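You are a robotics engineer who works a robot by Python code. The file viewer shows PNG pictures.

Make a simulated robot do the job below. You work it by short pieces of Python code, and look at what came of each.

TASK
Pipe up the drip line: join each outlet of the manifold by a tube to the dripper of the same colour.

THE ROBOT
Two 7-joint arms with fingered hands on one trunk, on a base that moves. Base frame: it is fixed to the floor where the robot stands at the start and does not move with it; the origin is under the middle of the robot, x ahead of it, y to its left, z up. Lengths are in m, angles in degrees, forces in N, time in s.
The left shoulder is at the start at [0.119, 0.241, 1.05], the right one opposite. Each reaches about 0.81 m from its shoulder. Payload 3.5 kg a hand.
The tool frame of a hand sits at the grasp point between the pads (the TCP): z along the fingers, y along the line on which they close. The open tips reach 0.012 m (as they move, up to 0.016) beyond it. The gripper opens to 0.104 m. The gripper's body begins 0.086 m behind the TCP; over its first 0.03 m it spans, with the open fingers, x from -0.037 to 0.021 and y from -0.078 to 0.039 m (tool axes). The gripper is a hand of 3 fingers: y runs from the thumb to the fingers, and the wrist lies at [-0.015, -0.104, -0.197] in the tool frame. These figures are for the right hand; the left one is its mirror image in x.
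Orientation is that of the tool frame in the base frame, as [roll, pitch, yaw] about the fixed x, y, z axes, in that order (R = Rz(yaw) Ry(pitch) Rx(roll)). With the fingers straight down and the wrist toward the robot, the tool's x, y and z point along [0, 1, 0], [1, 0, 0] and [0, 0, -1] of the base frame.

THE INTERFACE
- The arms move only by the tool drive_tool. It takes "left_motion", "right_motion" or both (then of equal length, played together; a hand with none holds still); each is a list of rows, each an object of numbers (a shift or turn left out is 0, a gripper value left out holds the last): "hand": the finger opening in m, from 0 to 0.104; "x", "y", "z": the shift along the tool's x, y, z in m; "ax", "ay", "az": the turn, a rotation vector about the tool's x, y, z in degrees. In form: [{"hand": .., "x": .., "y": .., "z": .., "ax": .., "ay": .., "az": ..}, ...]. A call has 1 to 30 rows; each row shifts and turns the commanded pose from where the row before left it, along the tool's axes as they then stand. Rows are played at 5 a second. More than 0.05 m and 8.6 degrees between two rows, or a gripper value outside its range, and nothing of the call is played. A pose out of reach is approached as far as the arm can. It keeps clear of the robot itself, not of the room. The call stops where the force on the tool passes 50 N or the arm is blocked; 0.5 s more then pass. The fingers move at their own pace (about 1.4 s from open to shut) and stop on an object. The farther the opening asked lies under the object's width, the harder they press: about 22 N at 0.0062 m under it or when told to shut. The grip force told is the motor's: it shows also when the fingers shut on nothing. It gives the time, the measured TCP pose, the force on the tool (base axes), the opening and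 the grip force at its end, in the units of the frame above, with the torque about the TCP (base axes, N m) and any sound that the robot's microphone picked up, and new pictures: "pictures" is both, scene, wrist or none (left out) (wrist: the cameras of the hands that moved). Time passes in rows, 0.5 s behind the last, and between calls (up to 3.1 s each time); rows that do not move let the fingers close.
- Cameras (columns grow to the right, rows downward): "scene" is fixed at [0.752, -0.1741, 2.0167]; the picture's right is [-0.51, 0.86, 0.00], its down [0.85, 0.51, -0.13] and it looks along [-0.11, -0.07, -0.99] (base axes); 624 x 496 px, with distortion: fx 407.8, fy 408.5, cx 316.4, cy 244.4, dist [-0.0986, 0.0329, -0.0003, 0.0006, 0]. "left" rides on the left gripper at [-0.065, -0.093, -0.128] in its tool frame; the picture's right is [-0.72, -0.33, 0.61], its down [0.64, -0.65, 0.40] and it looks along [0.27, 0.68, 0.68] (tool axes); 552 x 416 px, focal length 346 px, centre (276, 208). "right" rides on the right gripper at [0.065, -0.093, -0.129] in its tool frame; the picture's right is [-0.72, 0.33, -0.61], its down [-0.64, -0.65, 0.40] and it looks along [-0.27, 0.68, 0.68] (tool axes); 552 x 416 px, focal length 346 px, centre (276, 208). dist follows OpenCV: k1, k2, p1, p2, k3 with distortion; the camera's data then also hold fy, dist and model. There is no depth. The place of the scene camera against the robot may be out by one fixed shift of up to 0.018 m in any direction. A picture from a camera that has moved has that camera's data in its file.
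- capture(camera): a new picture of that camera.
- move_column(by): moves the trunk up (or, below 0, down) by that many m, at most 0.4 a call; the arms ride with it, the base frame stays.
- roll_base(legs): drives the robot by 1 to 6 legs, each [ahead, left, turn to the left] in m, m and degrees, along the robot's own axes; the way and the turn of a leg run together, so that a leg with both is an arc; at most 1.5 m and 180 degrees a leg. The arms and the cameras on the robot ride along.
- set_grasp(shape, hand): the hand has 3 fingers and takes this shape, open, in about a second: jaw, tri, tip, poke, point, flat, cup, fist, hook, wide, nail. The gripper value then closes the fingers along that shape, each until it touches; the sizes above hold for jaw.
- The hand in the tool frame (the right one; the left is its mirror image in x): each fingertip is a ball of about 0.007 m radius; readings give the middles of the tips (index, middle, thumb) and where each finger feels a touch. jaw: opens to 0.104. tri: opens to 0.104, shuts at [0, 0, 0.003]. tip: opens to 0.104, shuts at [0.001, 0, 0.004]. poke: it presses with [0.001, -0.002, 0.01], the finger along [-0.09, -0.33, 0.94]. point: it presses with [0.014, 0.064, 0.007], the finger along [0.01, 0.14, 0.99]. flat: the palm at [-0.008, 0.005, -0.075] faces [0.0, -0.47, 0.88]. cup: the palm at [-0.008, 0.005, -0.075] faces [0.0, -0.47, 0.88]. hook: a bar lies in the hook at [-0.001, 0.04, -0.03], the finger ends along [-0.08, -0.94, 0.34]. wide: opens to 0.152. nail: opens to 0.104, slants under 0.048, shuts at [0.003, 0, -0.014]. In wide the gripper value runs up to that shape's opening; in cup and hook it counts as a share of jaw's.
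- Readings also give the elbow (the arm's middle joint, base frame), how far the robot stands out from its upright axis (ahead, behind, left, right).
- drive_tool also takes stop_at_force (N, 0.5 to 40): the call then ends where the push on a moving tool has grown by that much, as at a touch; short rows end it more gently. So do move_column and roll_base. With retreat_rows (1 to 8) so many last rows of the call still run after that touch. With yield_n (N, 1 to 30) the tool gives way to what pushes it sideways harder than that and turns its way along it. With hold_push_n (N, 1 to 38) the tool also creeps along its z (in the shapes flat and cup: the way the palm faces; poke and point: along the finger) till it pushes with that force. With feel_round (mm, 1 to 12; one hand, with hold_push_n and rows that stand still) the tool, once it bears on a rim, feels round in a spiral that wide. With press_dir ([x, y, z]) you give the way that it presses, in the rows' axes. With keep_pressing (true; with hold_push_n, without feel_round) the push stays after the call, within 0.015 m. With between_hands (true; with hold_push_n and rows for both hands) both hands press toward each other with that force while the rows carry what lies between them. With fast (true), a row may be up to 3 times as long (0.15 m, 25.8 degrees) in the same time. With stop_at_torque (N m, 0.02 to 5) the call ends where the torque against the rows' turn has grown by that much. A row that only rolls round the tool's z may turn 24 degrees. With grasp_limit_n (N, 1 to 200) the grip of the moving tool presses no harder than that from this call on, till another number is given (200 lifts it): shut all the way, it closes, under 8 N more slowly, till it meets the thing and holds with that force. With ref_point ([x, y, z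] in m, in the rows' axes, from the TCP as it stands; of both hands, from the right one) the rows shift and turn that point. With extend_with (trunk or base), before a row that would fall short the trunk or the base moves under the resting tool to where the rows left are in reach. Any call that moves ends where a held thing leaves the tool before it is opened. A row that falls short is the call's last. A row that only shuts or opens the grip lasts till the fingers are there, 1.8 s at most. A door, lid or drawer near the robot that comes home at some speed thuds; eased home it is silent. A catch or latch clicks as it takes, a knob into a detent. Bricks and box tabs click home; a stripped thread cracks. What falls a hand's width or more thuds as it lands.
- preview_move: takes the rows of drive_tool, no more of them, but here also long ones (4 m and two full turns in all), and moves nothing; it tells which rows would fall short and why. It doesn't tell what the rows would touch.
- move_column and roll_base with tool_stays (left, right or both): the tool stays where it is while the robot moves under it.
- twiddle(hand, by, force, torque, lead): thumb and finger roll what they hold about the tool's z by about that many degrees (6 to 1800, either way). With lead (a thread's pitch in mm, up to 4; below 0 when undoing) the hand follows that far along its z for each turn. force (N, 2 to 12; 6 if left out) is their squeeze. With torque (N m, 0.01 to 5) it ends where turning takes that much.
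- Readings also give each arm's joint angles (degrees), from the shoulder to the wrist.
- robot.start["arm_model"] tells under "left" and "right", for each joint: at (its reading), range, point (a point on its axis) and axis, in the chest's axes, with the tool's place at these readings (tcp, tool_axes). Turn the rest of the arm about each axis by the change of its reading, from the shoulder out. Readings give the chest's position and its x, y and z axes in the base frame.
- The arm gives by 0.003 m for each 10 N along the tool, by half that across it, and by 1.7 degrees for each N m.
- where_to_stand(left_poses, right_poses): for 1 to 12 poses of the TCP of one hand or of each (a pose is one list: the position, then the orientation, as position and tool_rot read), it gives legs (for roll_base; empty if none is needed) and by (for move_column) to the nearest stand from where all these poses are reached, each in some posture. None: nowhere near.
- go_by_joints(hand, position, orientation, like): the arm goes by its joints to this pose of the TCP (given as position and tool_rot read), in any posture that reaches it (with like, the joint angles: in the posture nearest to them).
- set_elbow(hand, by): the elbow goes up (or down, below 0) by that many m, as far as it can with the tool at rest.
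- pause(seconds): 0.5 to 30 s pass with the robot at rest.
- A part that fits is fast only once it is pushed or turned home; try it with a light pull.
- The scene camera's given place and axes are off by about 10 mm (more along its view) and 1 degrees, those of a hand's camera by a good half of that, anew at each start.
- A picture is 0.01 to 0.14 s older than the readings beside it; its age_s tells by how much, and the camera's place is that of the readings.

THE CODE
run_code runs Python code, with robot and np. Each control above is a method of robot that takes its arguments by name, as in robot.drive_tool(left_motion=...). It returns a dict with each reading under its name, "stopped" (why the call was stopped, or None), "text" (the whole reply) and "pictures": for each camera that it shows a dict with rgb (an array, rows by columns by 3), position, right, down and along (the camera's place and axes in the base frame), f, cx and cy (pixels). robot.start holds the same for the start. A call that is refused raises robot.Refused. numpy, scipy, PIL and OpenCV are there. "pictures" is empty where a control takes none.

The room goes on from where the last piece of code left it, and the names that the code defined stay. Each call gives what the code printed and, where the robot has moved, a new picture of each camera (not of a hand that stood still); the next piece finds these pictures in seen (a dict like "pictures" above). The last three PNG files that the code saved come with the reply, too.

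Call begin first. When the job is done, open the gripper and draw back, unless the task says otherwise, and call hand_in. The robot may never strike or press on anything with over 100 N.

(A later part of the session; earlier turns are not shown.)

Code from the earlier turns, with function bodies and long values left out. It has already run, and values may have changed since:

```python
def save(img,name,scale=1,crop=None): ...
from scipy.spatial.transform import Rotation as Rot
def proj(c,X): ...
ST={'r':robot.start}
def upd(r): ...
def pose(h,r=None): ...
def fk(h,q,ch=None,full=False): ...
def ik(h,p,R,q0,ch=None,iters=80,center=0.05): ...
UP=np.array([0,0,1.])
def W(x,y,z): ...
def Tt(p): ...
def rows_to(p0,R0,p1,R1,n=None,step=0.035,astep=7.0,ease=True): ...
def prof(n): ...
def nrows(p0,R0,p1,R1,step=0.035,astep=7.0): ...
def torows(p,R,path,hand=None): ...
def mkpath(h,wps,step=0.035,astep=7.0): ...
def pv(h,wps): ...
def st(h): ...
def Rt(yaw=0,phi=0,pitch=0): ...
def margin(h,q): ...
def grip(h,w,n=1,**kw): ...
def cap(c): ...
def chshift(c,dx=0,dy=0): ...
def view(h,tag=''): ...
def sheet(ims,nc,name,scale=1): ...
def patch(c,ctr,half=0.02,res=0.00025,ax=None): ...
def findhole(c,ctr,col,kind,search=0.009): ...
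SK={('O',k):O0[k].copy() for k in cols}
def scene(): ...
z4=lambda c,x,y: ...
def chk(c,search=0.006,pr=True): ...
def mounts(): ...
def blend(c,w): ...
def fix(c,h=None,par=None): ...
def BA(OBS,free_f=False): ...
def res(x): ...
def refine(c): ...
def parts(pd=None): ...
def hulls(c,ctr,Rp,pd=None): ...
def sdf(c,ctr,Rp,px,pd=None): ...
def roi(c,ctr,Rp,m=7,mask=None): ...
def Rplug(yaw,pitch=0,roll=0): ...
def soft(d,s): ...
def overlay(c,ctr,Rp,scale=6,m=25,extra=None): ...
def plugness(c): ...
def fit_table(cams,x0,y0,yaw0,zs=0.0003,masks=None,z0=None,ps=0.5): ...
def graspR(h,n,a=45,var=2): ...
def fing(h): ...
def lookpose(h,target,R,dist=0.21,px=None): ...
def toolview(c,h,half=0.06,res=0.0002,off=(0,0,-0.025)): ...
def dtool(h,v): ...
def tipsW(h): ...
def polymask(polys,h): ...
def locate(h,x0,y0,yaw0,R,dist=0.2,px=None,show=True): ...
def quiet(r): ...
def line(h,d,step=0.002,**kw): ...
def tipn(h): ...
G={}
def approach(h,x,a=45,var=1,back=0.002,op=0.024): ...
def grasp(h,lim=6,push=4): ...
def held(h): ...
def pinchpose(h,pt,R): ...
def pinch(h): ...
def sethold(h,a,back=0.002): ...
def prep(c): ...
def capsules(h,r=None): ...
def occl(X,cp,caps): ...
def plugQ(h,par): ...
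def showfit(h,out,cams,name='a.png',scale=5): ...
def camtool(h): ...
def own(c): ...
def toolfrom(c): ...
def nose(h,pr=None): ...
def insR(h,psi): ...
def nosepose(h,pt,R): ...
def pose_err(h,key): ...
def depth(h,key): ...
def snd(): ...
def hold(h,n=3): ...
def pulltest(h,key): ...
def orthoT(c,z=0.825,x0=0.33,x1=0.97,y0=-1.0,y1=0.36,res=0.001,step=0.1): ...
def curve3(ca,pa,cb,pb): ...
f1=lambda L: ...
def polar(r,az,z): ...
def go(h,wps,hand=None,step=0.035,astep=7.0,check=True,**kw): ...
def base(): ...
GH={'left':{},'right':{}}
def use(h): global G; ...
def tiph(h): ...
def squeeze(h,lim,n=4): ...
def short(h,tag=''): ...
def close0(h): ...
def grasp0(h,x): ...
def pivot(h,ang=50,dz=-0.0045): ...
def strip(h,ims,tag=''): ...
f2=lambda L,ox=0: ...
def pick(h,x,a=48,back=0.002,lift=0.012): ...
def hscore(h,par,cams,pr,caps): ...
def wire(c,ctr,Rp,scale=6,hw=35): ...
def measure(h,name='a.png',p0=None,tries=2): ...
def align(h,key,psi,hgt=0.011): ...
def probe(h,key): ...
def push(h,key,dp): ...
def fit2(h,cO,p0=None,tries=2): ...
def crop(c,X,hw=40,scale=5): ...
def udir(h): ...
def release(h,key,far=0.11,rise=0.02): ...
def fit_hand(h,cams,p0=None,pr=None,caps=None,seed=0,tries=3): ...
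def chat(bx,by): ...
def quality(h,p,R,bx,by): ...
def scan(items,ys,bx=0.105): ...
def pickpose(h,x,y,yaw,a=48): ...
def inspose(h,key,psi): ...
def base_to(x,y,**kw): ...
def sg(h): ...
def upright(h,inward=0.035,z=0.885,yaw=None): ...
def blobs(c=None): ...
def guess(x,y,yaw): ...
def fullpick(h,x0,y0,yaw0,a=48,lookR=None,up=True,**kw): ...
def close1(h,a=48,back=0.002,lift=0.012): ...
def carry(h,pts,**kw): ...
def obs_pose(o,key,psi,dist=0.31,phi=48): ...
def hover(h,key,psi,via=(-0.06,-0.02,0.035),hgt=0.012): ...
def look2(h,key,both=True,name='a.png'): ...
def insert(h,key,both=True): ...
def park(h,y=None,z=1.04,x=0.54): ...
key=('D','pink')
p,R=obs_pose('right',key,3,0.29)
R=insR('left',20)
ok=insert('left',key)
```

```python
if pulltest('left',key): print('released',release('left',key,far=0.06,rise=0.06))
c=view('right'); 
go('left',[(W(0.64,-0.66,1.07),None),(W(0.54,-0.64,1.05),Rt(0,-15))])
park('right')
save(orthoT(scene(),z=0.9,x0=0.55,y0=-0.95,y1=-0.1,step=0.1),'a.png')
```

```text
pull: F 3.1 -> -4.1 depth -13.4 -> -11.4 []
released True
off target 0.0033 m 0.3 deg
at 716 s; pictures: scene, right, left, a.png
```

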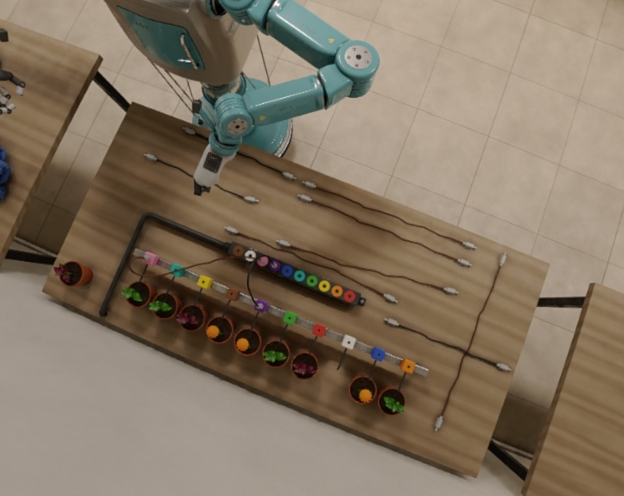

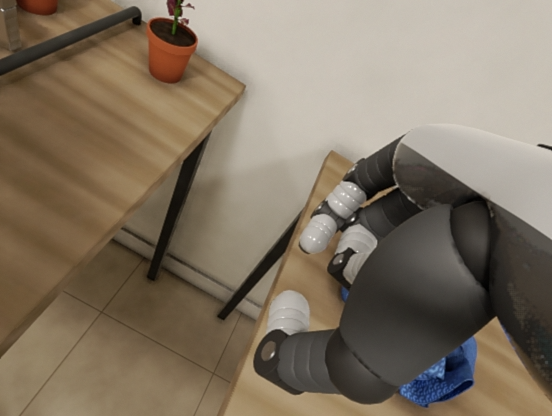

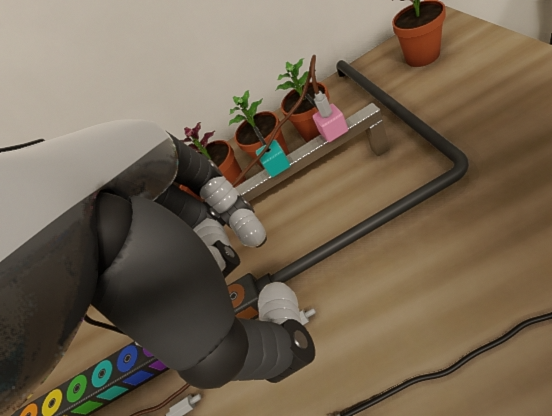

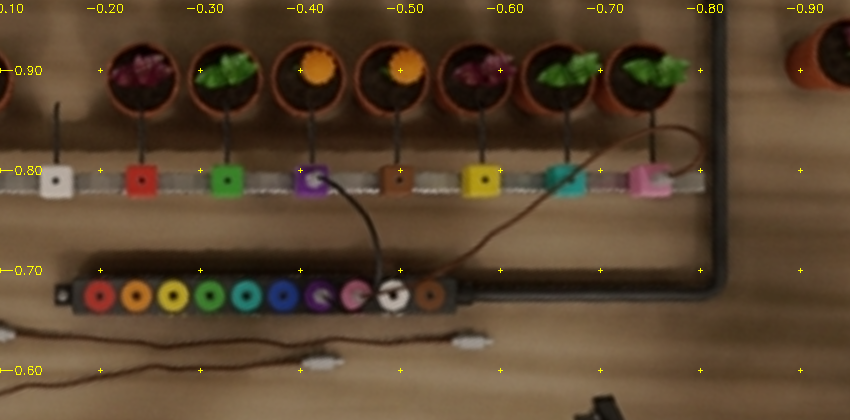

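```python
base_to(0.10,-0.62)
p,R=lookpose('left',W(0.74,-0.58,0.92),Rt(5,-30),0.34,(400,190)); print(Tt(p))
go('left',[(p,R)]); cL=refine(fix(view('left')))
p,R=lookpose('right',W(0.74,-0.62,0.92),Rt(-5,30),0.34,(150,190)); print(Tt(p))
go('right',[(p,R)]); cR=refine(fix(view('right')))
```

```text
base [ 0.0932 -0.6248  1.05  ]
[ 0.6281 -0.4503  1.0155]
off target 0.0039 m 0.4 deg
[ 0.629  -0.7513  1.0154]
at 722 s; pictures: scene, right, left
```

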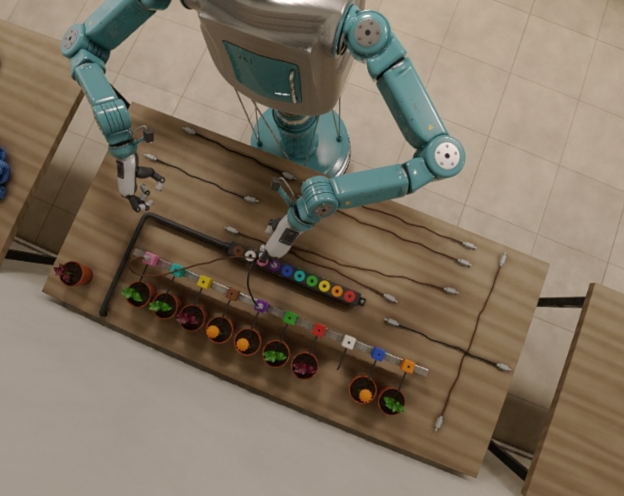

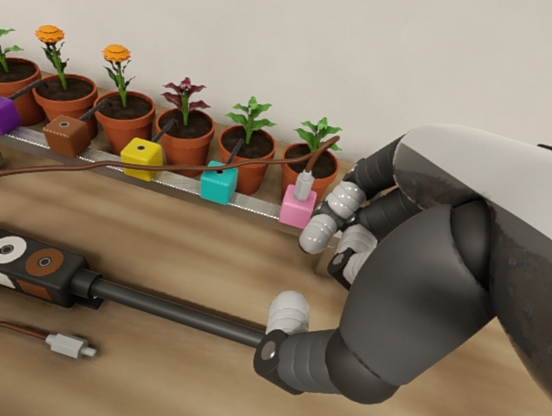

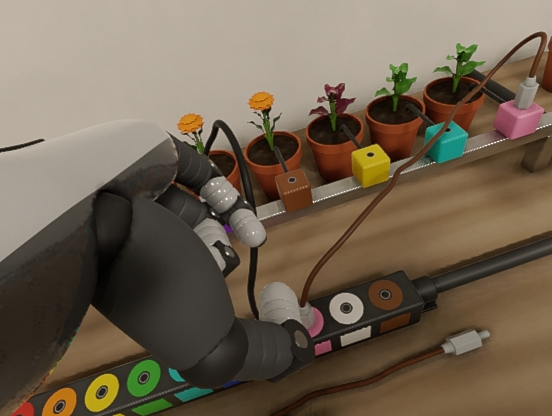

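```python
C=curve3(cL,[(320,262),(345,236),(370,208),(397,174),(420,152),(445,125),(470,96),(505,58)],cR,[(0,171),(50,169),(100,166),(150,170),(200,167),(250,161),(290,161),(315,153),(336,137)])
```

```text
[ 0.7021 -0.4894  0.9177] [0.0096, 0.0096]
[ 0.6937 -0.5112  0.9411] [0.0025, 0.0025]
[ 0.7042 -0.5378  0.9475] [0.0, 0.0]
[ 0.7353 -0.5777  0.9416] [0.0001, 0.0001]
[ 0.7617 -0.6159  0.9323] [0.0001, 0.0001]
[ 0.7853 -0.6563  0.9339] [0.0002, 0.0002]
[ 0.8195 -0.7073  0.9324] [0.0, 0.0]
[ 0.8343 -0.7524  0.9551] [0.0, 0.0]
at 722 s; pictures: none, as the robot has not moved
```

```python
h='right'
go('left',[(W(0.56,-0.33,1.04),Rt(0,-15))])
upd(robot.set_grasp(shape='tip',hand=h)); grip(h,0.028,2)
R=Rt(35,0); g=W(0.742,-0.588,0.9385)-R@np.array([0,0,0.002])
go(h,[(g+0.05*UP,R)]); go(h,[(g,R)],step=0.01,stop_at_force=4); cA=view(h)
squeeze(h,8,6)
r=go(h,[(W(0.70,-0.585,0.945),None),(W(0.675,-0.585,0.93),None)],step=0.008,stop_at_force=3); cB=view(h)
r=go(h,[(W(0.722,-0.58,0.91),None),(W(0.728,-0.575,0.875),None)],step=0.008,stop_at_force=3)
grip(h,0.026,3); go(h,[(W(0.728,-0.575,0.97),None),(W(0.62,-0.72,1.02),Rt(0,25))],step=0.02)
upd(robot.set_grasp(shape='nail',hand=h)); grip(h,0.024,2)
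sheet([cA['rgb'][::2,::2],cB['rgb'][::2,::2]],2,'a.png')
```

```text
off target 0.0033 m 0.4 deg
off target 0.0032 m 0.1 deg
at 750 s; pictures: scene, right, left, a.png
```

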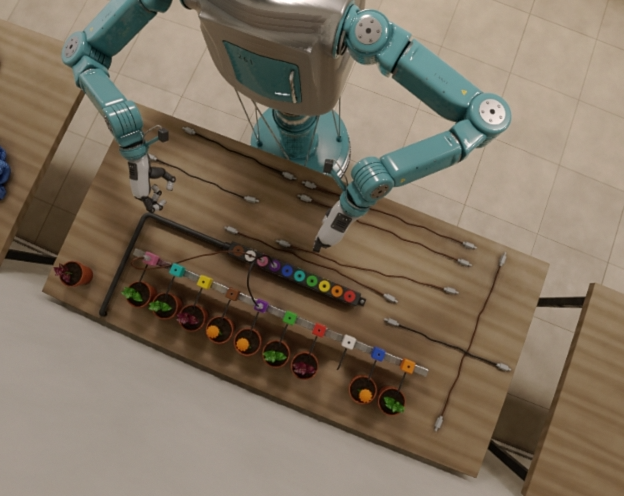

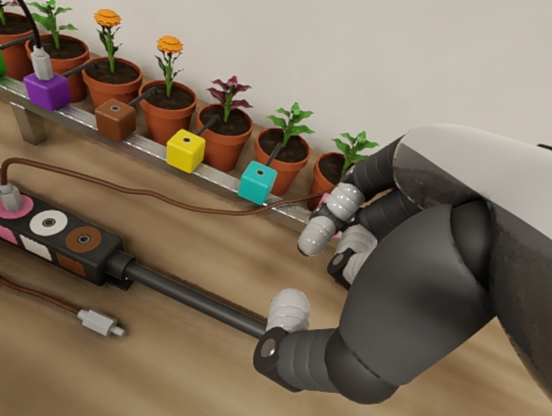

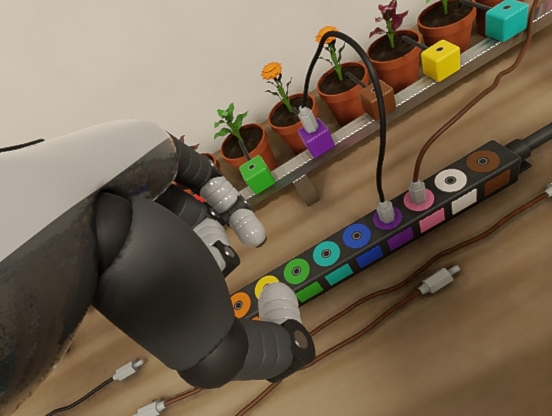

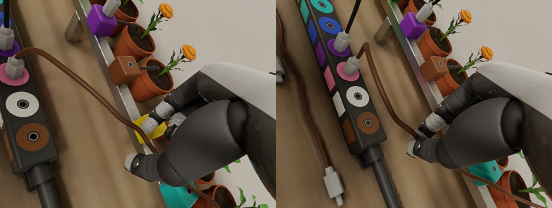

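```python
park('right',-0.90)
base_to(0.10,-0.12)
if fullpick('left',*guess(0.545,0.075,80),inward=0.02):
    carry('left',[((0.48,0.09,0.97),-10),((0.45,0.11,1.0),-10)],step=0.012)
    print([np.round(b,3) for b in blobs()])
```

```text
base [ 0.114  -0.1212  0.15  ]
guess 0.545 0.073 95
plug [ 0.5469  0.0723  0.8269 95.817  -0.1544 -1.5494] err 0.0039
elbow z 1.1272
down l gap 38.1 touch [None, None, [-7.1, -14.9, -8.3]] g 0.1 Fz 0.4 h [8.0, 9.6]
shut l gap 25.4 touch [[-1.9, 7.1, -9.6], None, [-3.2, -8.6, -11.5]] g 9.0 Fz 5.6 h [7.4, 9.6]
firm l gap 25.1 touch [[-2.0, 6.3, -11.7], None, [-1.9, -9.0, -10.2]] g 9.6 Fz 0.2 h [17.2, 19.2]
20.9 [ 2.1 -0.2 -1.5] [40.9 -0.2 17.5]
upright l gap 24.8 touch [[-2.6, 6.7, -12.1], None, [-2.5, -8.6, -11.1]] g 10.0 Fz -0.5 h [66.0, 65.6]
21.3 [ 1.6 -0.6 -2.3] [35.   1.9 10.9]
left picked True
[array([  0.908,   0.172, 179.358]), array([ 0.783,  0.073, 90.901]), array([ 0.783, -0.018, 89.191]), array([ 0.693,  0.293, 89.214]), array([ 0.693, -0.055, 89.994]), array([ 0.68 , -0.507, 90.201]), array([ 0.663, -0.507, 90.4  ]), array([ 0.631, -0.084, 83.029]), array([ 0.622, -0.591, 91.75 ]), array([  0.554,  -0.282, 110.018]), array([ 0.508, -0.919, 89.61 ]), array([ 0.453,  0.084, 89.23 ]), array([ 0.385, -0.842, 87.17 ])]
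at 779 s; pictures: scene, right, left, l.png
```

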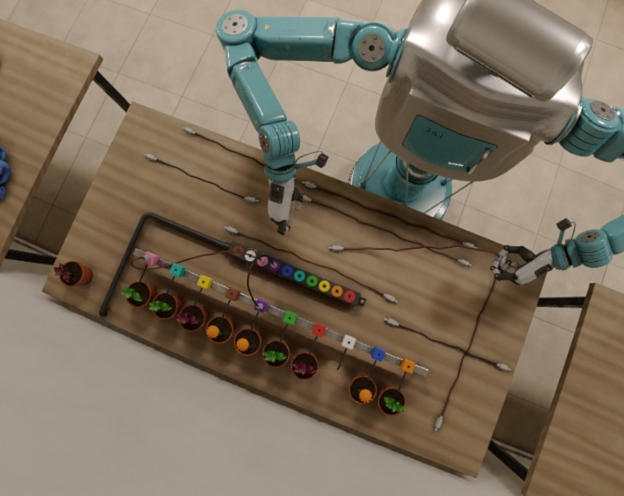

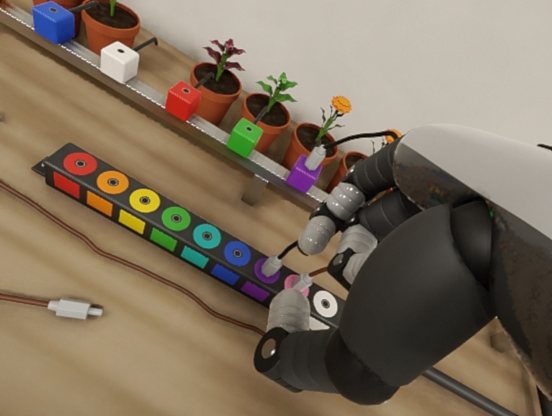

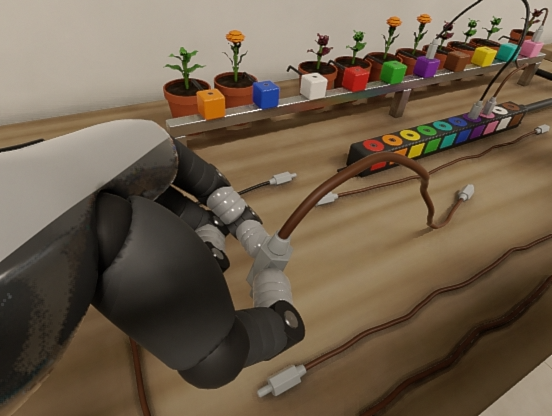

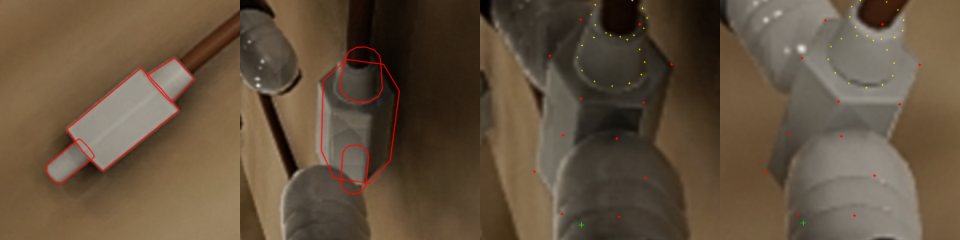

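```python
h='left'
carry(h,[((0.50,0.0,0.93),0),((0.52,0.03,0.87),0)],step=0.015)
v,im0=measure(h,None,G['par']-[0,0,0,6,0,0],1); short(h,'before')
r=upd(robot.drive_tool(left_motion=[{'hand':0.0035}]+[{}]*4,grasp_limit_n=200)); short(h,'0.0035')
r=upd(robot.drive_tool(left_motion=[{'hand':0.0}]+[{}]*4)); short(h,'0')
v,im=measure(h,None,G['par'],1); sheet([im0,im],2,'a.png',0.6)
```

```text
25.0 [ 1.3 -0.5 -2.6] [31.2  1.   2.9]
before l gap 24.8 touch [[-1.6, 5.8, -13.3], None, [-1.7, -7.2, -12.4]] g 9.9 Fz -0.3 h [50.6, 51.4]
0.0035 l gap 24.3 touch [[-1.7, 6.3, -12.1], None, [-2.4, -7.6, -12.1]] g 7.7 Fz -0.6 h [51.1, 51.4]
0 l gap 24.4 touch [[-1.3, 5.9, -12.0], None, [-1.8, -7.7, -12.8]] g 10.0 Fz -0.9 h [51.1, 49.9]
23.8 [ 2.  -0.7 -2.5] [29.9  1.4  4.1]
at 785 s; pictures: scene, left, a.png
```

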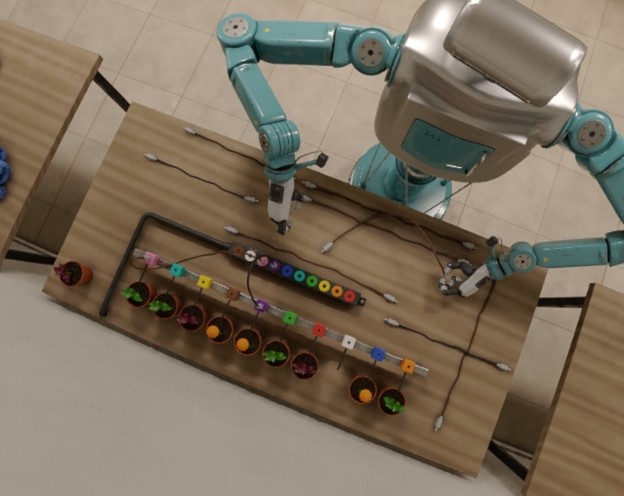

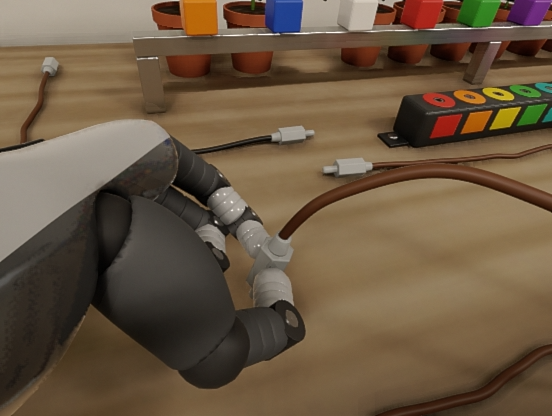

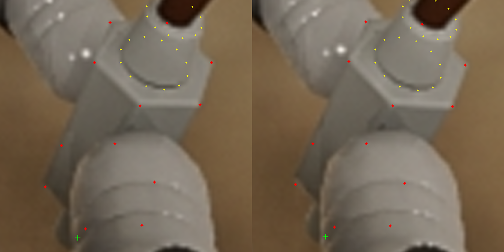

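```python
def curpsi(h):
    y=Tt(pose(h)[1][:,1]); return float(np.degrees(np.arctan2(y[1],y[0])))
def steepen(h,target=55,push=3):
    use(h); N,_=nose(h); psi=curpsi(h); R=insR(h,psi); N[2]=0.8193+0.008
    go(h,[nosepose(h,N,R)],step=0.008,astep=5,stop_at_force=5)
    r=line(h,-0.018*UP,0.0015,stop_at_force=2.5); short(h,'stand')
    if not r['stopped']: print('no touch'); return False
    da=target-G['par'][3]; n=max(1,int(np.ceil(abs(da)/4))); t,Q=G['inhand']; rp=t-Q[:,0]*G['par'][0]
    r=upd(robot.drive_tool(**{h+'_motion':[{}]*2+[{'ay':-sg(h)*da/n}]*n+[{}]},ref_point=[float(v) for v in rp],hold_push_n=push,press_dir=dtool(h,-UP))); short(h,'turned')
    line(h,0.02*UP,0.004); short(h,'up'); p0=G['par'].copy(); p0[3]=target-3
    v,im=measure(h,None,p0,1); G['steep']=im
    return ST['r'].get(h+'_touch') is not None
steepen('left'); save(G['steep'],'a.png',0.6)
```

```text
stand l gap 23.2 touch [[-1.3, 6.1, -12.7], None, [-2.9, -7.8, -11.4]] g 13.1 Fz -0.4 h [25.7, 26.0]
turned l gap 24.4 touch [[-1.0, 6.1, -11.1], None, [-1.6, -8.4, -11.3]] g 11.1 Fz 1.4 h [20.9, 24.2]
up l gap 23.6 touch [[-1.7, 5.6, -12.2], None, [-1.6, -8.6, -12.6]] g 10.4 Fz 0.4 h [40.8, 43.1]
5.9 [ 0.2 -0.5 -5.8] [54.3  0.3  4.2]
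at 793 s; pictures: scene, left, a.png
```

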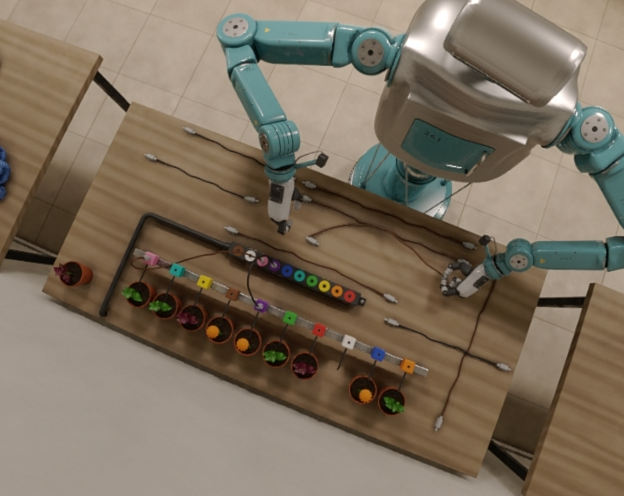

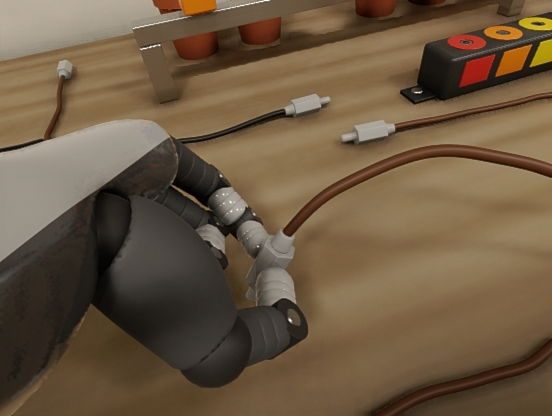

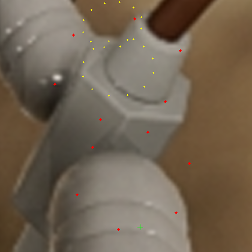

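```python
h='left'; use(h)
v,im=measure(h,None,[0.001,0,-0.002,24,0,3],1); a=G['par'][3]
def laydown(h,x,y,psi=0):
    use(h); a=G['par'][3]; R=Rt(psi,-sg(h)*a)
    r=go(h,[pinchpose(h,W(x,y,0.85),R)],step=0.012,astep=6); go(h,[pinchpose(h,W(x,y,0.842),R)])
    r=line(h,-0.02*UP,0.002,stop_at_force=2); short(h,'laid')
    grip(h,0.026,3); line(h,0.05*UP,0.012); grip(h,0.022,1)
go(h,[pinchpose(h,W(0.53,0.10,0.875),Rt(0,a))],step=0.012,astep=6)
laydown(h,0.54,0.26)
base_to(0.10,-0.04)
print([np.round(b,3) for b in blobs()])
```

```text
27.5 [ 1.3 -0.4 -2.7] [22.4  0.1  5.2]
laid l gap 22.8 touch [[-3.0, 6.4, -11.7], None, [-1.8, -7.9, -13.7]] g 12.1 Fz 1.5 h [10.4, 12.4]
base [ 0.0984 -0.0431 -0.05  ]
[array([  0.908,   0.172, 179.283]), array([ 0.783,  0.073, 91.1  ]), array([ 0.783, -0.018, 89.087]), array([ 0.693,  0.293, 89.105]), array([ 0.693, -0.055, 90.278]), array([ 0.68 , -0.507, 90.047]), array([ 0.663, -0.507, 91.067]), array([ 0.631, -0.084, 83.13 ]), array([ 0.622, -0.591, 91.587]), array([ 0.54 , -0.246, 92.031]), array([ 0.515, -0.574, 97.993]), array([ 0.508, -0.919, 89.086]), array([ 0.453,  0.084, 89.168]), array([ 0.385,  0.343, 62.756]), array([ 0.385, -0.842, 87.638]), array([ 0.371,  0.348, 73.665])]
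at 808 s; pictures: scene, right, left
```

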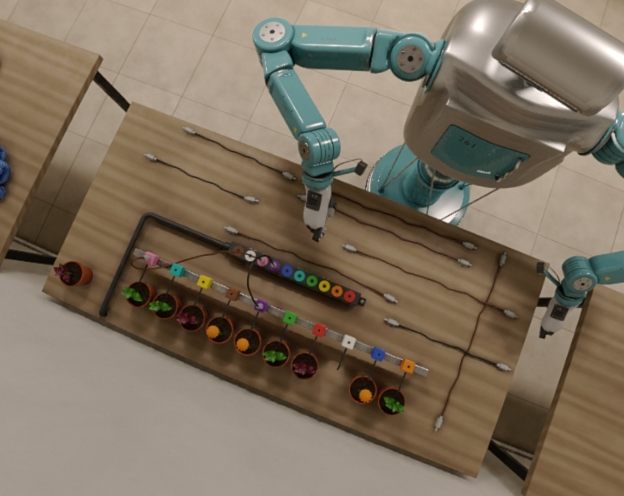

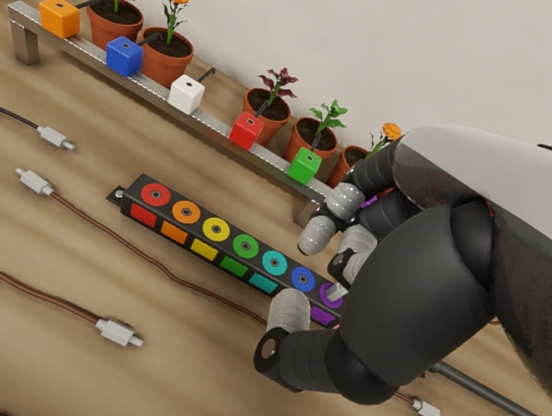

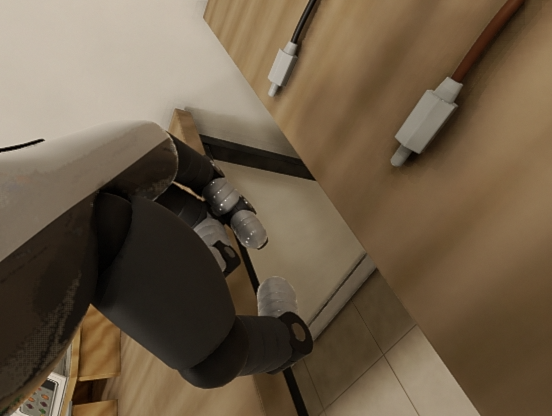

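```python
def travel(h,z=0.87,inward=0.008,phi=25):
    use(h); p=pinch(h)+inward*udir(h); p[2]=z
    r=go(h,[pinchpose(h,p,Rt(curpsi(h),-sg(h)*phi))],step=0.012,astep=6); short(h,'travel'); return not r['stopped']
def both(wl,wr,step=0.02,astep=6):
    pl,Rl=pose('left'); pr_,Rr_=pose('right'); n=max(nrows(pl,Rl,*wl,step,astep),nrows(pr_,Rr_,*wr,step,astep))
    for hh,w in (('left',wl),('right',wr)):
        t=pv(hh,[w])['text']
        if not t.startswith('every'): raise RuntimeError(t[:300])
    a=torows(pl,Rl,rows_to(pl,Rl,*wl,n=n)); b=torows(pr_,Rr_,rows_to(pr_,Rr_,*wr,n=n))
    for i in range(0,n,30):
        r=upd(robot.drive_tool(left_motion=a[i:i+30],right_motion=b[i:i+30]))
        if r['stopped']: raise RuntimeError('stopped')
def pp(h,x,y,z,psi,phi): return pinchpose(h,W(x,y,z),Rt(psi,sg(h)*phi))
go('left',[(W(0.54,0.32,0.93),Rt(0,0))])
ok=fullpick('right',*guess(0.54,-0.246,-90),up=False) and travel('right')
ok=ok and fullpick('left',*guess(0.54,0.26,90),up=False) and travel('left')
sheet(GH['right']['sheet']+GH['left']['sheet'],6,'a.png'); import os; os.remove('l.png'); os.remove('r.png')
```

```text
guess 0.54 -0.246 -88
plug [  0.542   -0.2463   0.827  -87.6245  -0.1482   3.8043] err 0.0031
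elbow z 1.1026
down r gap 38.5 touch [None, None, [7.5, -15.3, -8.3]] g 0.0 Fz 0.4 h [9.3, 10.8]
shut r gap 27.1 touch [[2.0, 6.7, -10.6], None, [3.7, -8.6, -10.1]] g 9.1 Fz 5.7 h [8.3, 10.0]
firm r gap 25.4 touch [[1.6, 5.3, -10.5], None, [4.2, -9.3, -11.2]] g 10.1 Fz -0.1 h [15.4, 17.5]
21.9 [ 0.7 -0.9 -2.9] [48.7 -0.  -6.4]
right picked True
off target 0.0038 m 0.4 deg
travel r gap 25.4 touch [[1.0, 5.7, -10.7], None, [2.1, -9.4, -11.1]] g 9.6 Fz 0.7 h [52.7, 54.4]
guess 0.543 0.262 86
plug [ 0.5451  0.2602  0.827  89.1889 -0.2366 -1.2921] err 0.004
elbow z 1.1323
down l gap 38.9 touch [None, None, [-7.9, -15.3, -7.3]] g 0.2 Fz 1.0 h [7.2, 8.2]
shut l gap 25.9 touch [[-1.7, 6.5, -9.8], None, [-3.6, -8.4, -9.6]] g 9.4 Fz 6.3 h [6.7, 8.4]
firm l gap 25.1 touch [[0.2, 6.2, -10.3], None, [-0.2, -9.4, -10.5]] g 9.9 Fz -0.3 h [16.3, 17.9]
20.3 [ 2.2 -0.4  0.3] [48.1  0.1 10.8]
left picked True
travel l gap 25.1 touch [[0.3, 5.8, -9.6], None, [-1.5, -8.9, -9.4]] g 9.4 Fz -0.1 h [49.4, 51.7]
at 844 s; pictures: scene, right, left, a.png
```

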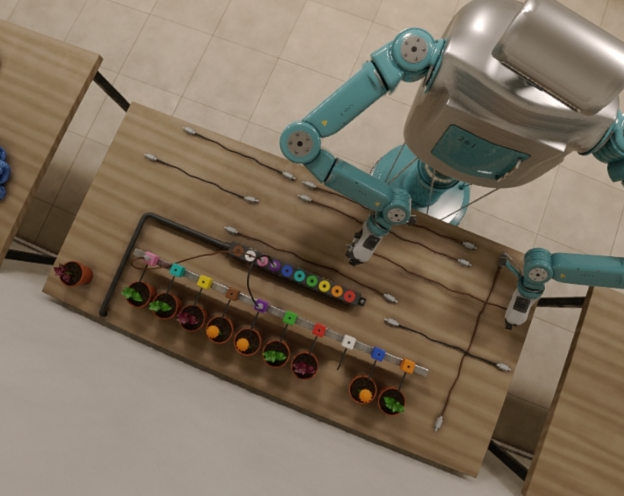

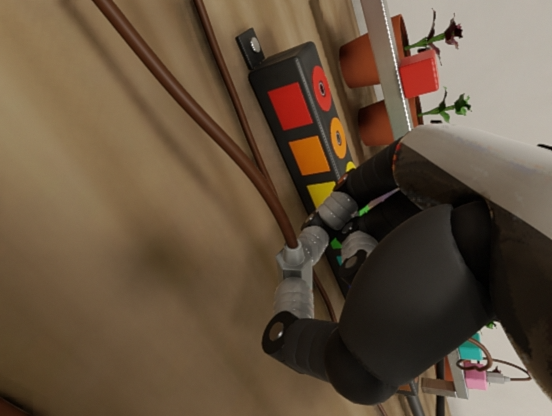

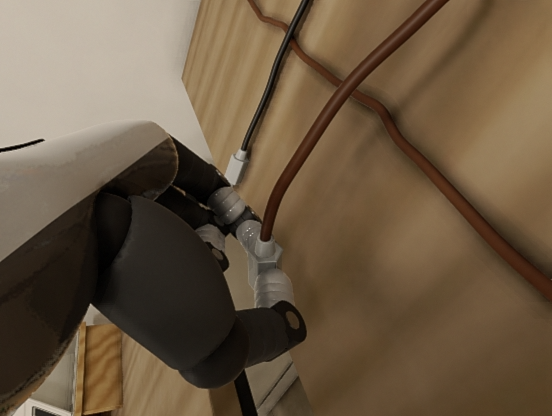

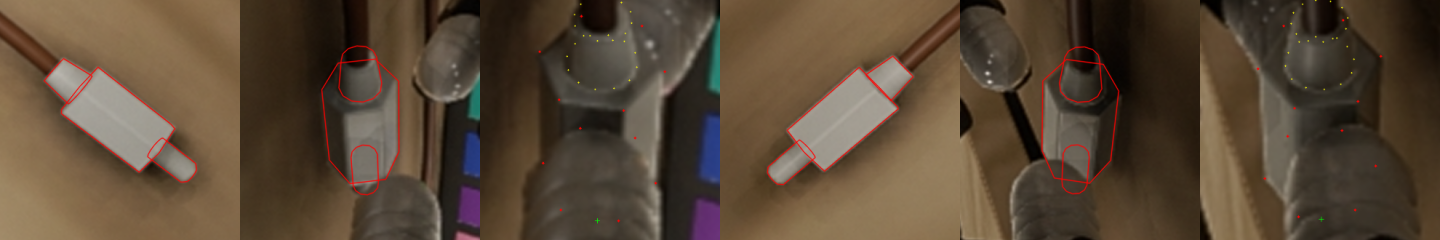

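```python
both(pp('left',0.54,0.20,0.94,0,-5),pp('right',0.54,-0.21,0.94,0,-5))
base_to(0.10,-0.53); key=('O','blue')
p,R=obs_pose('right',key,-14,0.32); print(Tt(p))
both(pp('left',0.585,-0.34,0.935,15,42),(p,R))
hover('left',key,15,via=(-0.05,0.015,0.035))
e=look2('left',key,True)
```

```text
base [ 0.1013 -0.5168  0.75  ]
[ 0.571  -0.5181  0.9265]
24.3 [ 2.  -0.7 -0. ] [46.3  1.   9.8]
q [ 71.9  45.6 -93.1  97.4  22.2 -29.7 118.2] margin 47.0
51.5 [ 2.4 -0.5 -0.1] [46.3 -0.6 11.4]
nose [-0.4  0.7 11.9] axis [-0.029 -0.004 -1.   ] holes [6, 5]
at 855 s; pictures: scene, right, left, a.png
```

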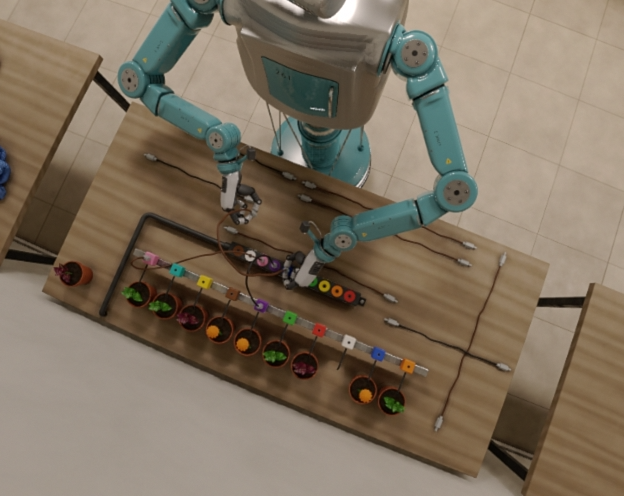

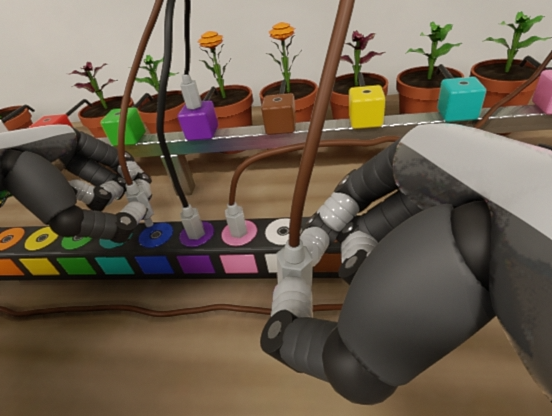

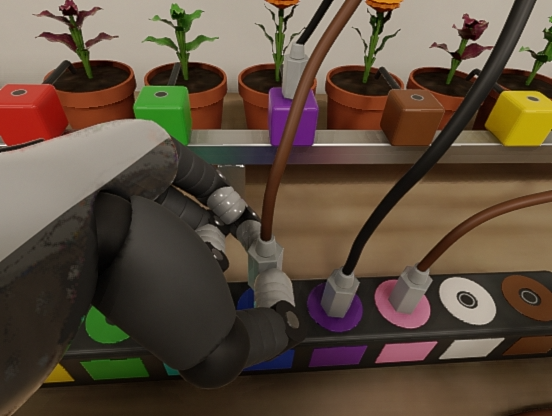

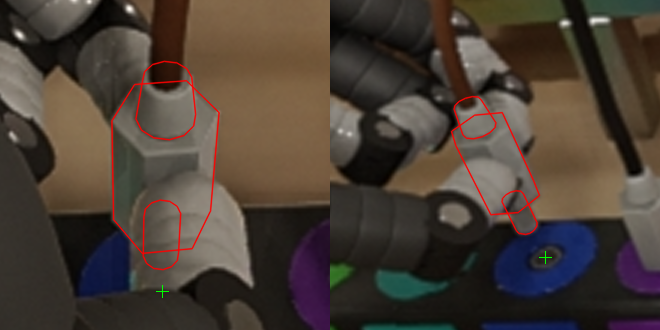

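```python
ok=insert('left',key); print(ok)
if ok and pulltest('left',key):
    print('released',release('left',key,far=0.07,rise=0.04))
    park('left',-0.20,z=1.05)
    carry('right',[((0.55,-0.55,1.02),-25),((0.55,-0.56,1.07),-35)])
    base_to(0.10,-0.20); short('right')
    carry('right',[((0.58,-0.16,1.03),-40)])
    base_to(0.10,0.07,tool_stays='right'); short('right')
```

```text
57.8 [ 3.3 -0.   0.1] [46.1  1.2 12.7]
nose [0.4 1.6 3.9] axis [ 0.     0.007 -1.   ] holes [6, 3]
59.2 [ 3.2 -0.3  0.2] [46.1  0.5 14. ]
nose [ 0.1 -0.9  2.7] axis [-0.012  0.002 -1.   ] holes [5, 3]
probe True [-1.3  0.1 -6.2] []
push False [ -0.1   0.3 -14.8] [-0.3 -1.2  9. ] [('heard', 'snap')]
 l gap 24.0 touch [[-1.0, 6.3, -10.0], None, [-1.0, -7.8, -9.9]] g 22.0 Fz 9.0 h [53.3, 54.3]
True
pull: F -0.5 -> -4.2 depth -13.2 -> -14.5 []
released True
base [ 0.1037 -0.2008  0.25  ]
 r gap 23.9 touch [[2.6, 5.6, -12.6], None, [2.6, -7.5, -13.4]] g 9.7 Fz -0.1 h [251.1, 252.4]
base [0.0996 0.0719 0.25  ]
 r gap 23.9 touch [[3.6, 5.9, -14.5], None, [2.7, -8.2, -15.5]] g 10.4 Fz 0.5 h [211.3, 211.9]
at 888 s; pictures: scene, right, left, a.png
```

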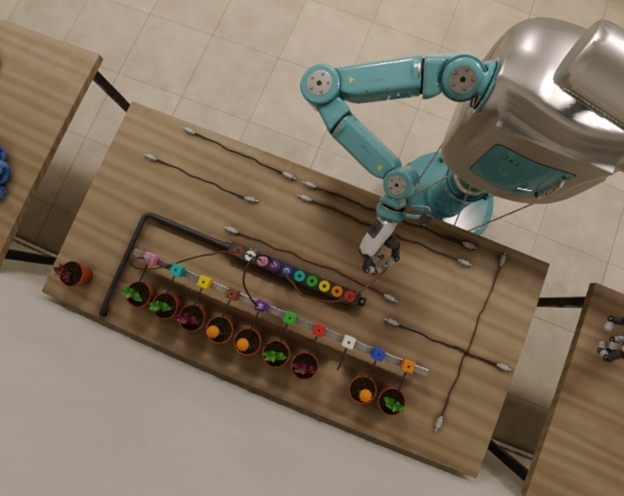

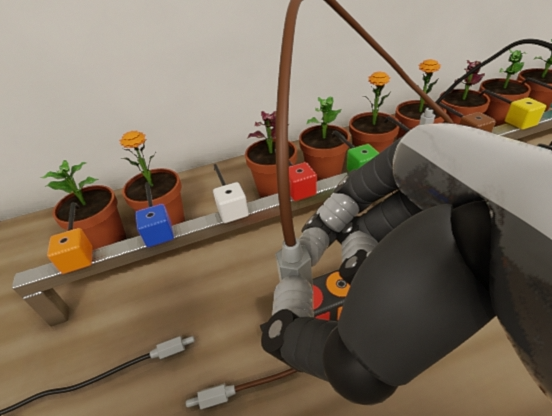

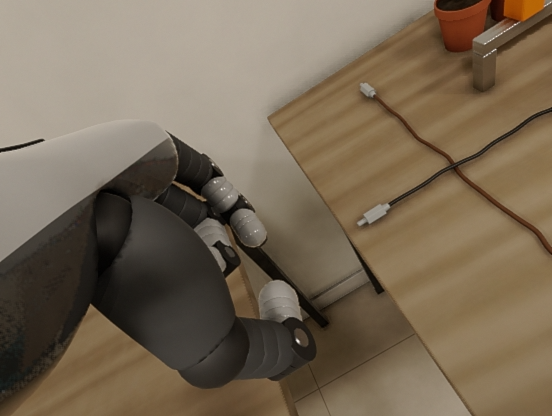

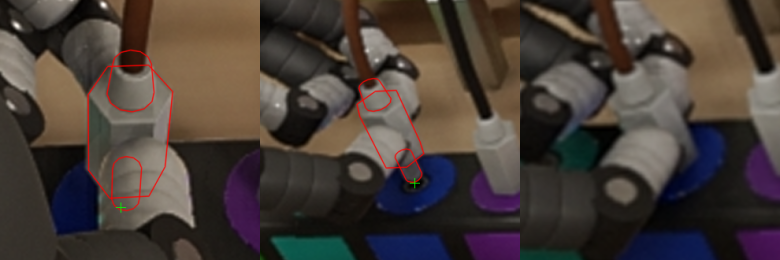

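```python
key=('D','blue')
carry('right',[((0.68,-0.12,1.0),-40)])
use('right'); measure('right',None,G['par'],1)
hover('right',key,-22,via=(-0.035,-0.015,0.03))
p,R=obs_pose('left',key,-2,0.29); print(Tt(p))
go('left',[(W(0.62,0.22,1.02),R),(p,R)])
e=look2('right',key,True)
```

```text
19.5 [ 0.8 -0.6 -3.1] [43.1  1.  -3.4]
26.3 [ 1.8 -1.1 -2.7] [42.4  0.6 -5.1]
q [ 70.5  35.5 -72.9  74.2  47.  -30.8  88.8] margin 58.0
[0.7398 0.0611 0.9735]
69.4 [ 0.9 -0.7 -3.6] [45.2 -2.7  0.4]
nose [ 0.6  2.7 11.4] axis [-0.037  0.075 -0.997] holes [1, 2]
at 897 s; pictures: scene, right, left, a.png
```

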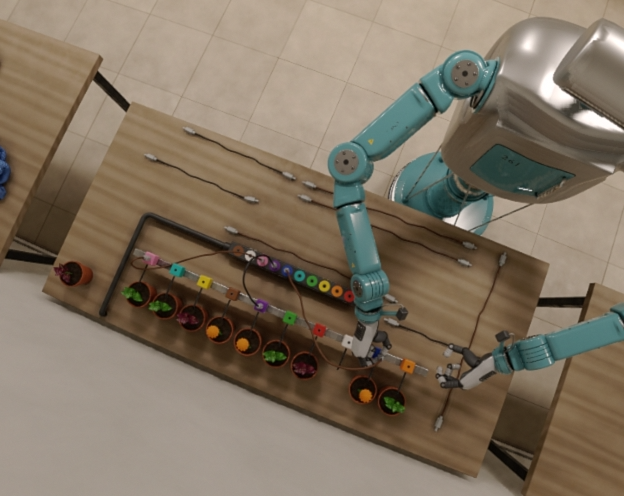

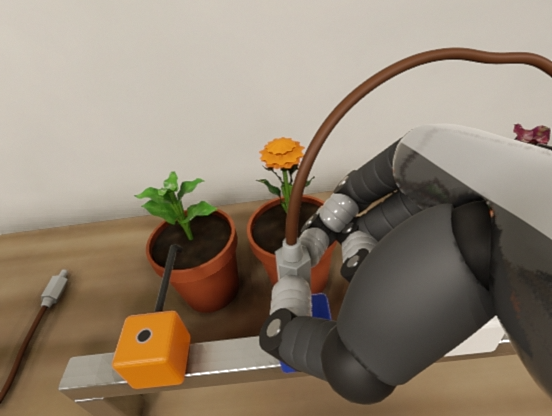

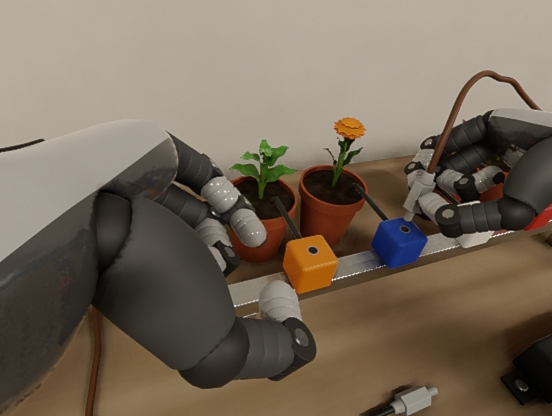

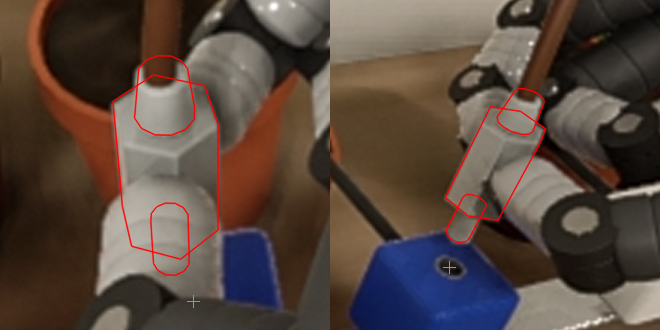

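```python
def reaim(h,key,both_=True,tol=0.04):
    use(h); N,n=nose(h)
    if np.hypot(n[0],n[1])>tol:
        R=pose(h)[1]; R=Rot.from_rotvec(np.cross(n,-UP)).as_matrix()@R; d=-G['e'].copy(); d[2]=0
        go(h,[nosepose(h,N+d,R)],step=0.004,astep=3,stop_at_force=5); look2(h,key,both_,None)
def finish(h,key,far=0.07,rise=0.04,both_=True):
    reaim(h,key,both_); ok=insert(h,key,both_); print('snap',ok)
    if ok and pulltest(h,key):
        ok=release(h,key,far,rise); print('released',ok); return ok
    return False
if finish('right',key,0.05,0.06):
    go('right',[(W(0.66,-0.14,1.07),None),(W(0.55,-0.22,1.05),Rt(0,10))])
    p,R=lookpose('left',W(0.76,-0.18,0.92),Rt(5,-30),0.36,(400,190)); go('left',[(p,R)]); cL=refine(fix(view('left')))
```

```text
65.6 [-0.1 -1.1 -3. ] [45.2 -2.3 -4.6]
nose [-0.4  0.2 12.2] axis [ 0.007 -0.003 -1.   ] holes [1, 2]
69.3 [ 2.  -0.1 -3.3] [47.2 -3.  -2.1]
nose [-0.2  0.9  2.9] axis [ 0.008  0.035 -0.999] holes [1, 1]
probe True [ 0.6 -1.  -5.1] []
push False [  0.1  -1.2 -12.7] [-5.  -0.8 10.2] [('heard', 'snap')]
 r gap 24.1 touch [[5.2, 4.5, -10.1], None, [2.6, -8.5, -10.0]] g 22.2 Fz 10.2 h [120.7, 119.1]
snap True
pull: F 2.1 -> -5.5 depth -12.5 -> -12.1 []
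released True
at 931 s; pictures: scene, right, left, a.png
```

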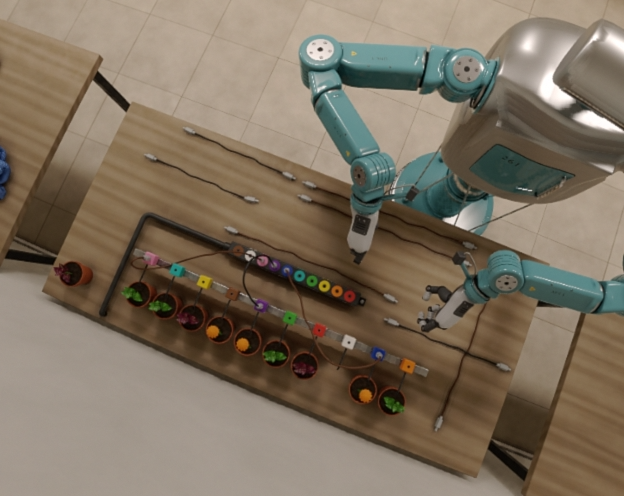

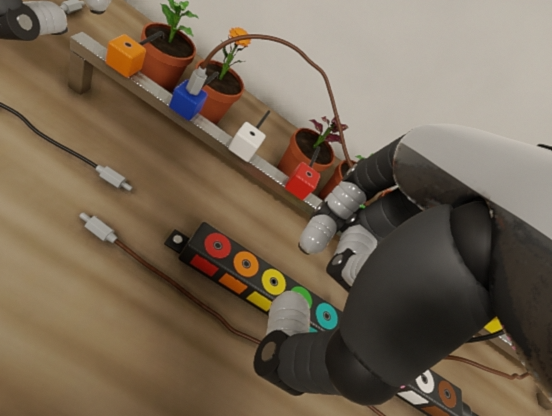

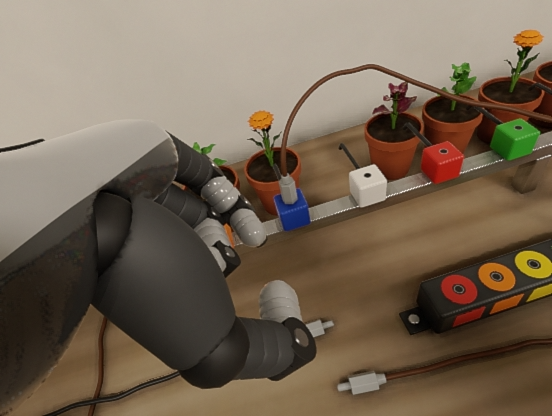

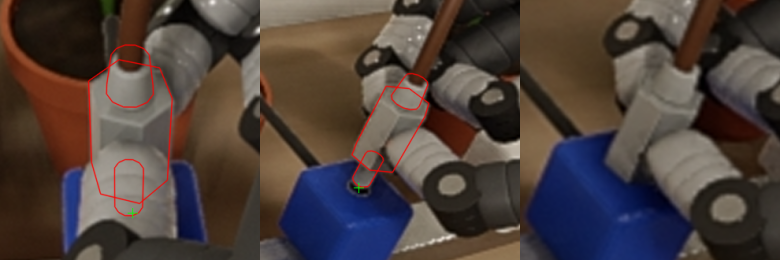

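```python
cs=scene(); 
def trace_scene(cs,pts): return [proj(cs,W(*p)) for p in pts]
save(cs['rgb'],'a.png',5,(270,255,400,385))
sp=[(375,360),(360,367),(345,369),(332,366),(320,352),(311,332),(303,310),(296,288),(291,276)]
C=curve3(cL,[(300,103),(330,78),(370,66),(410,79),(450,96),(500,106),(545,110)],cs,sp)
```

```text
[ 0.8105 -0.1041  1.0136] [0.0, 0.0]
[ 0.8405 -0.1432  1.0122] [0.0001, 0.0001]
[ 0.8476 -0.187   1.0083] [0.0001, 0.0001]
[ 0.8314 -0.2213  0.9916] [0.0003, 0.0003]
[ 0.805  -0.2503  0.977 ] [0.0002, 0.0002]
[ 0.7738 -0.2804  0.9728] [0.0002, 0.0002]
[ 0.749  -0.3027  0.9749] [0.0002, 0.0002]
at 931 s; pictures: a.png
```

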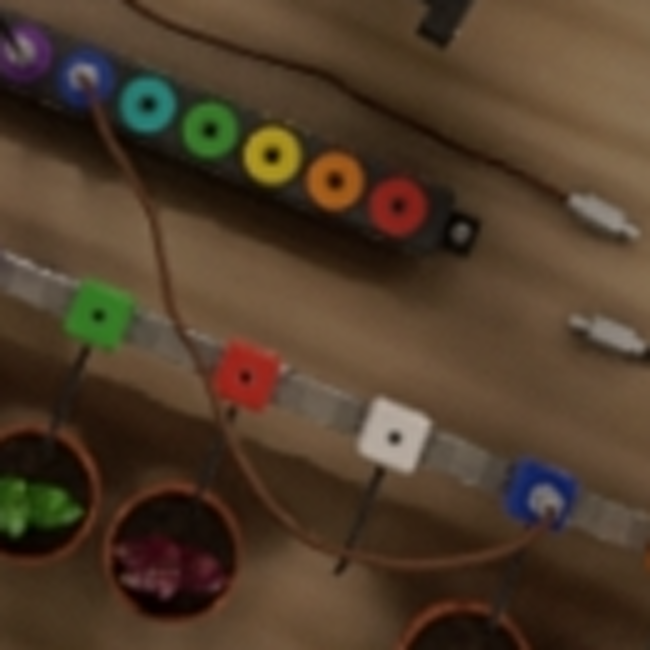

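```python
h='right'
go('left',[(W(0.55,0.30,1.05),Rt(0,-15))])
upd(robot.set_grasp(shape='tip',hand=h)); grip(h,0.03,2)
R=Rt(-42,22); g=W(0.803,-0.252,0.9765)-R@np.array([0,0,0.002])
go(h,[(g+W(-0.05,-0.02,0.06),R),(g+0.04*UP,R)]); go(h,[(g,R)],step=0.01,stop_at_force=4); cA=view(h); st(h)
squeeze(h,8,6)
R2=Rt(-20,10)
r=go(h,[(W(0.72,-0.225,0.975),R2),(W(0.68,-0.21,0.95),None)],step=0.01,stop_at_force=3); cB=view(h)
r=go(h,[(W(0.728,-0.225,0.92),Rt(-15,0)),(W(0.731,-0.23,0.865),None)],step=0.008,stop_at_force=3)
grip(h,0.024,3); go(h,[(W(0.731,-0.23,0.98),None),(W(0.58,-0.30,1.04),Rt(0,15))],step=0.02)
upd(robot.set_grasp(shape='nail',hand=h)); grip(h,0.024,2)
sheet([cA['rgb'][::2,::2],cB['rgb'][::2,::2]],2,'a.png')
```

```text
off target 0.0037 m 0.3 deg
right T [ 0.8018 -0.2513  0.9784] rot [179.5, -22.1, 56.7] F [1.1, 0.4, -0.6] w 0.0278 g 0.2 q [80.2, 40.5, -71.6, 68.2, 44.9, -61.1, 82.5]
off target 0.0034 m 0.1 deg
STOPPED: stopped in row 17 (right hand): the force on the tool passed its limit at 53 N (the readings are from after the stop); the commanded pose is now the measured one
off target 0.0660 m 5.5 deg
at 965 s; hardest force stop 53 N; pictures: scene, right, left, a.png
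```

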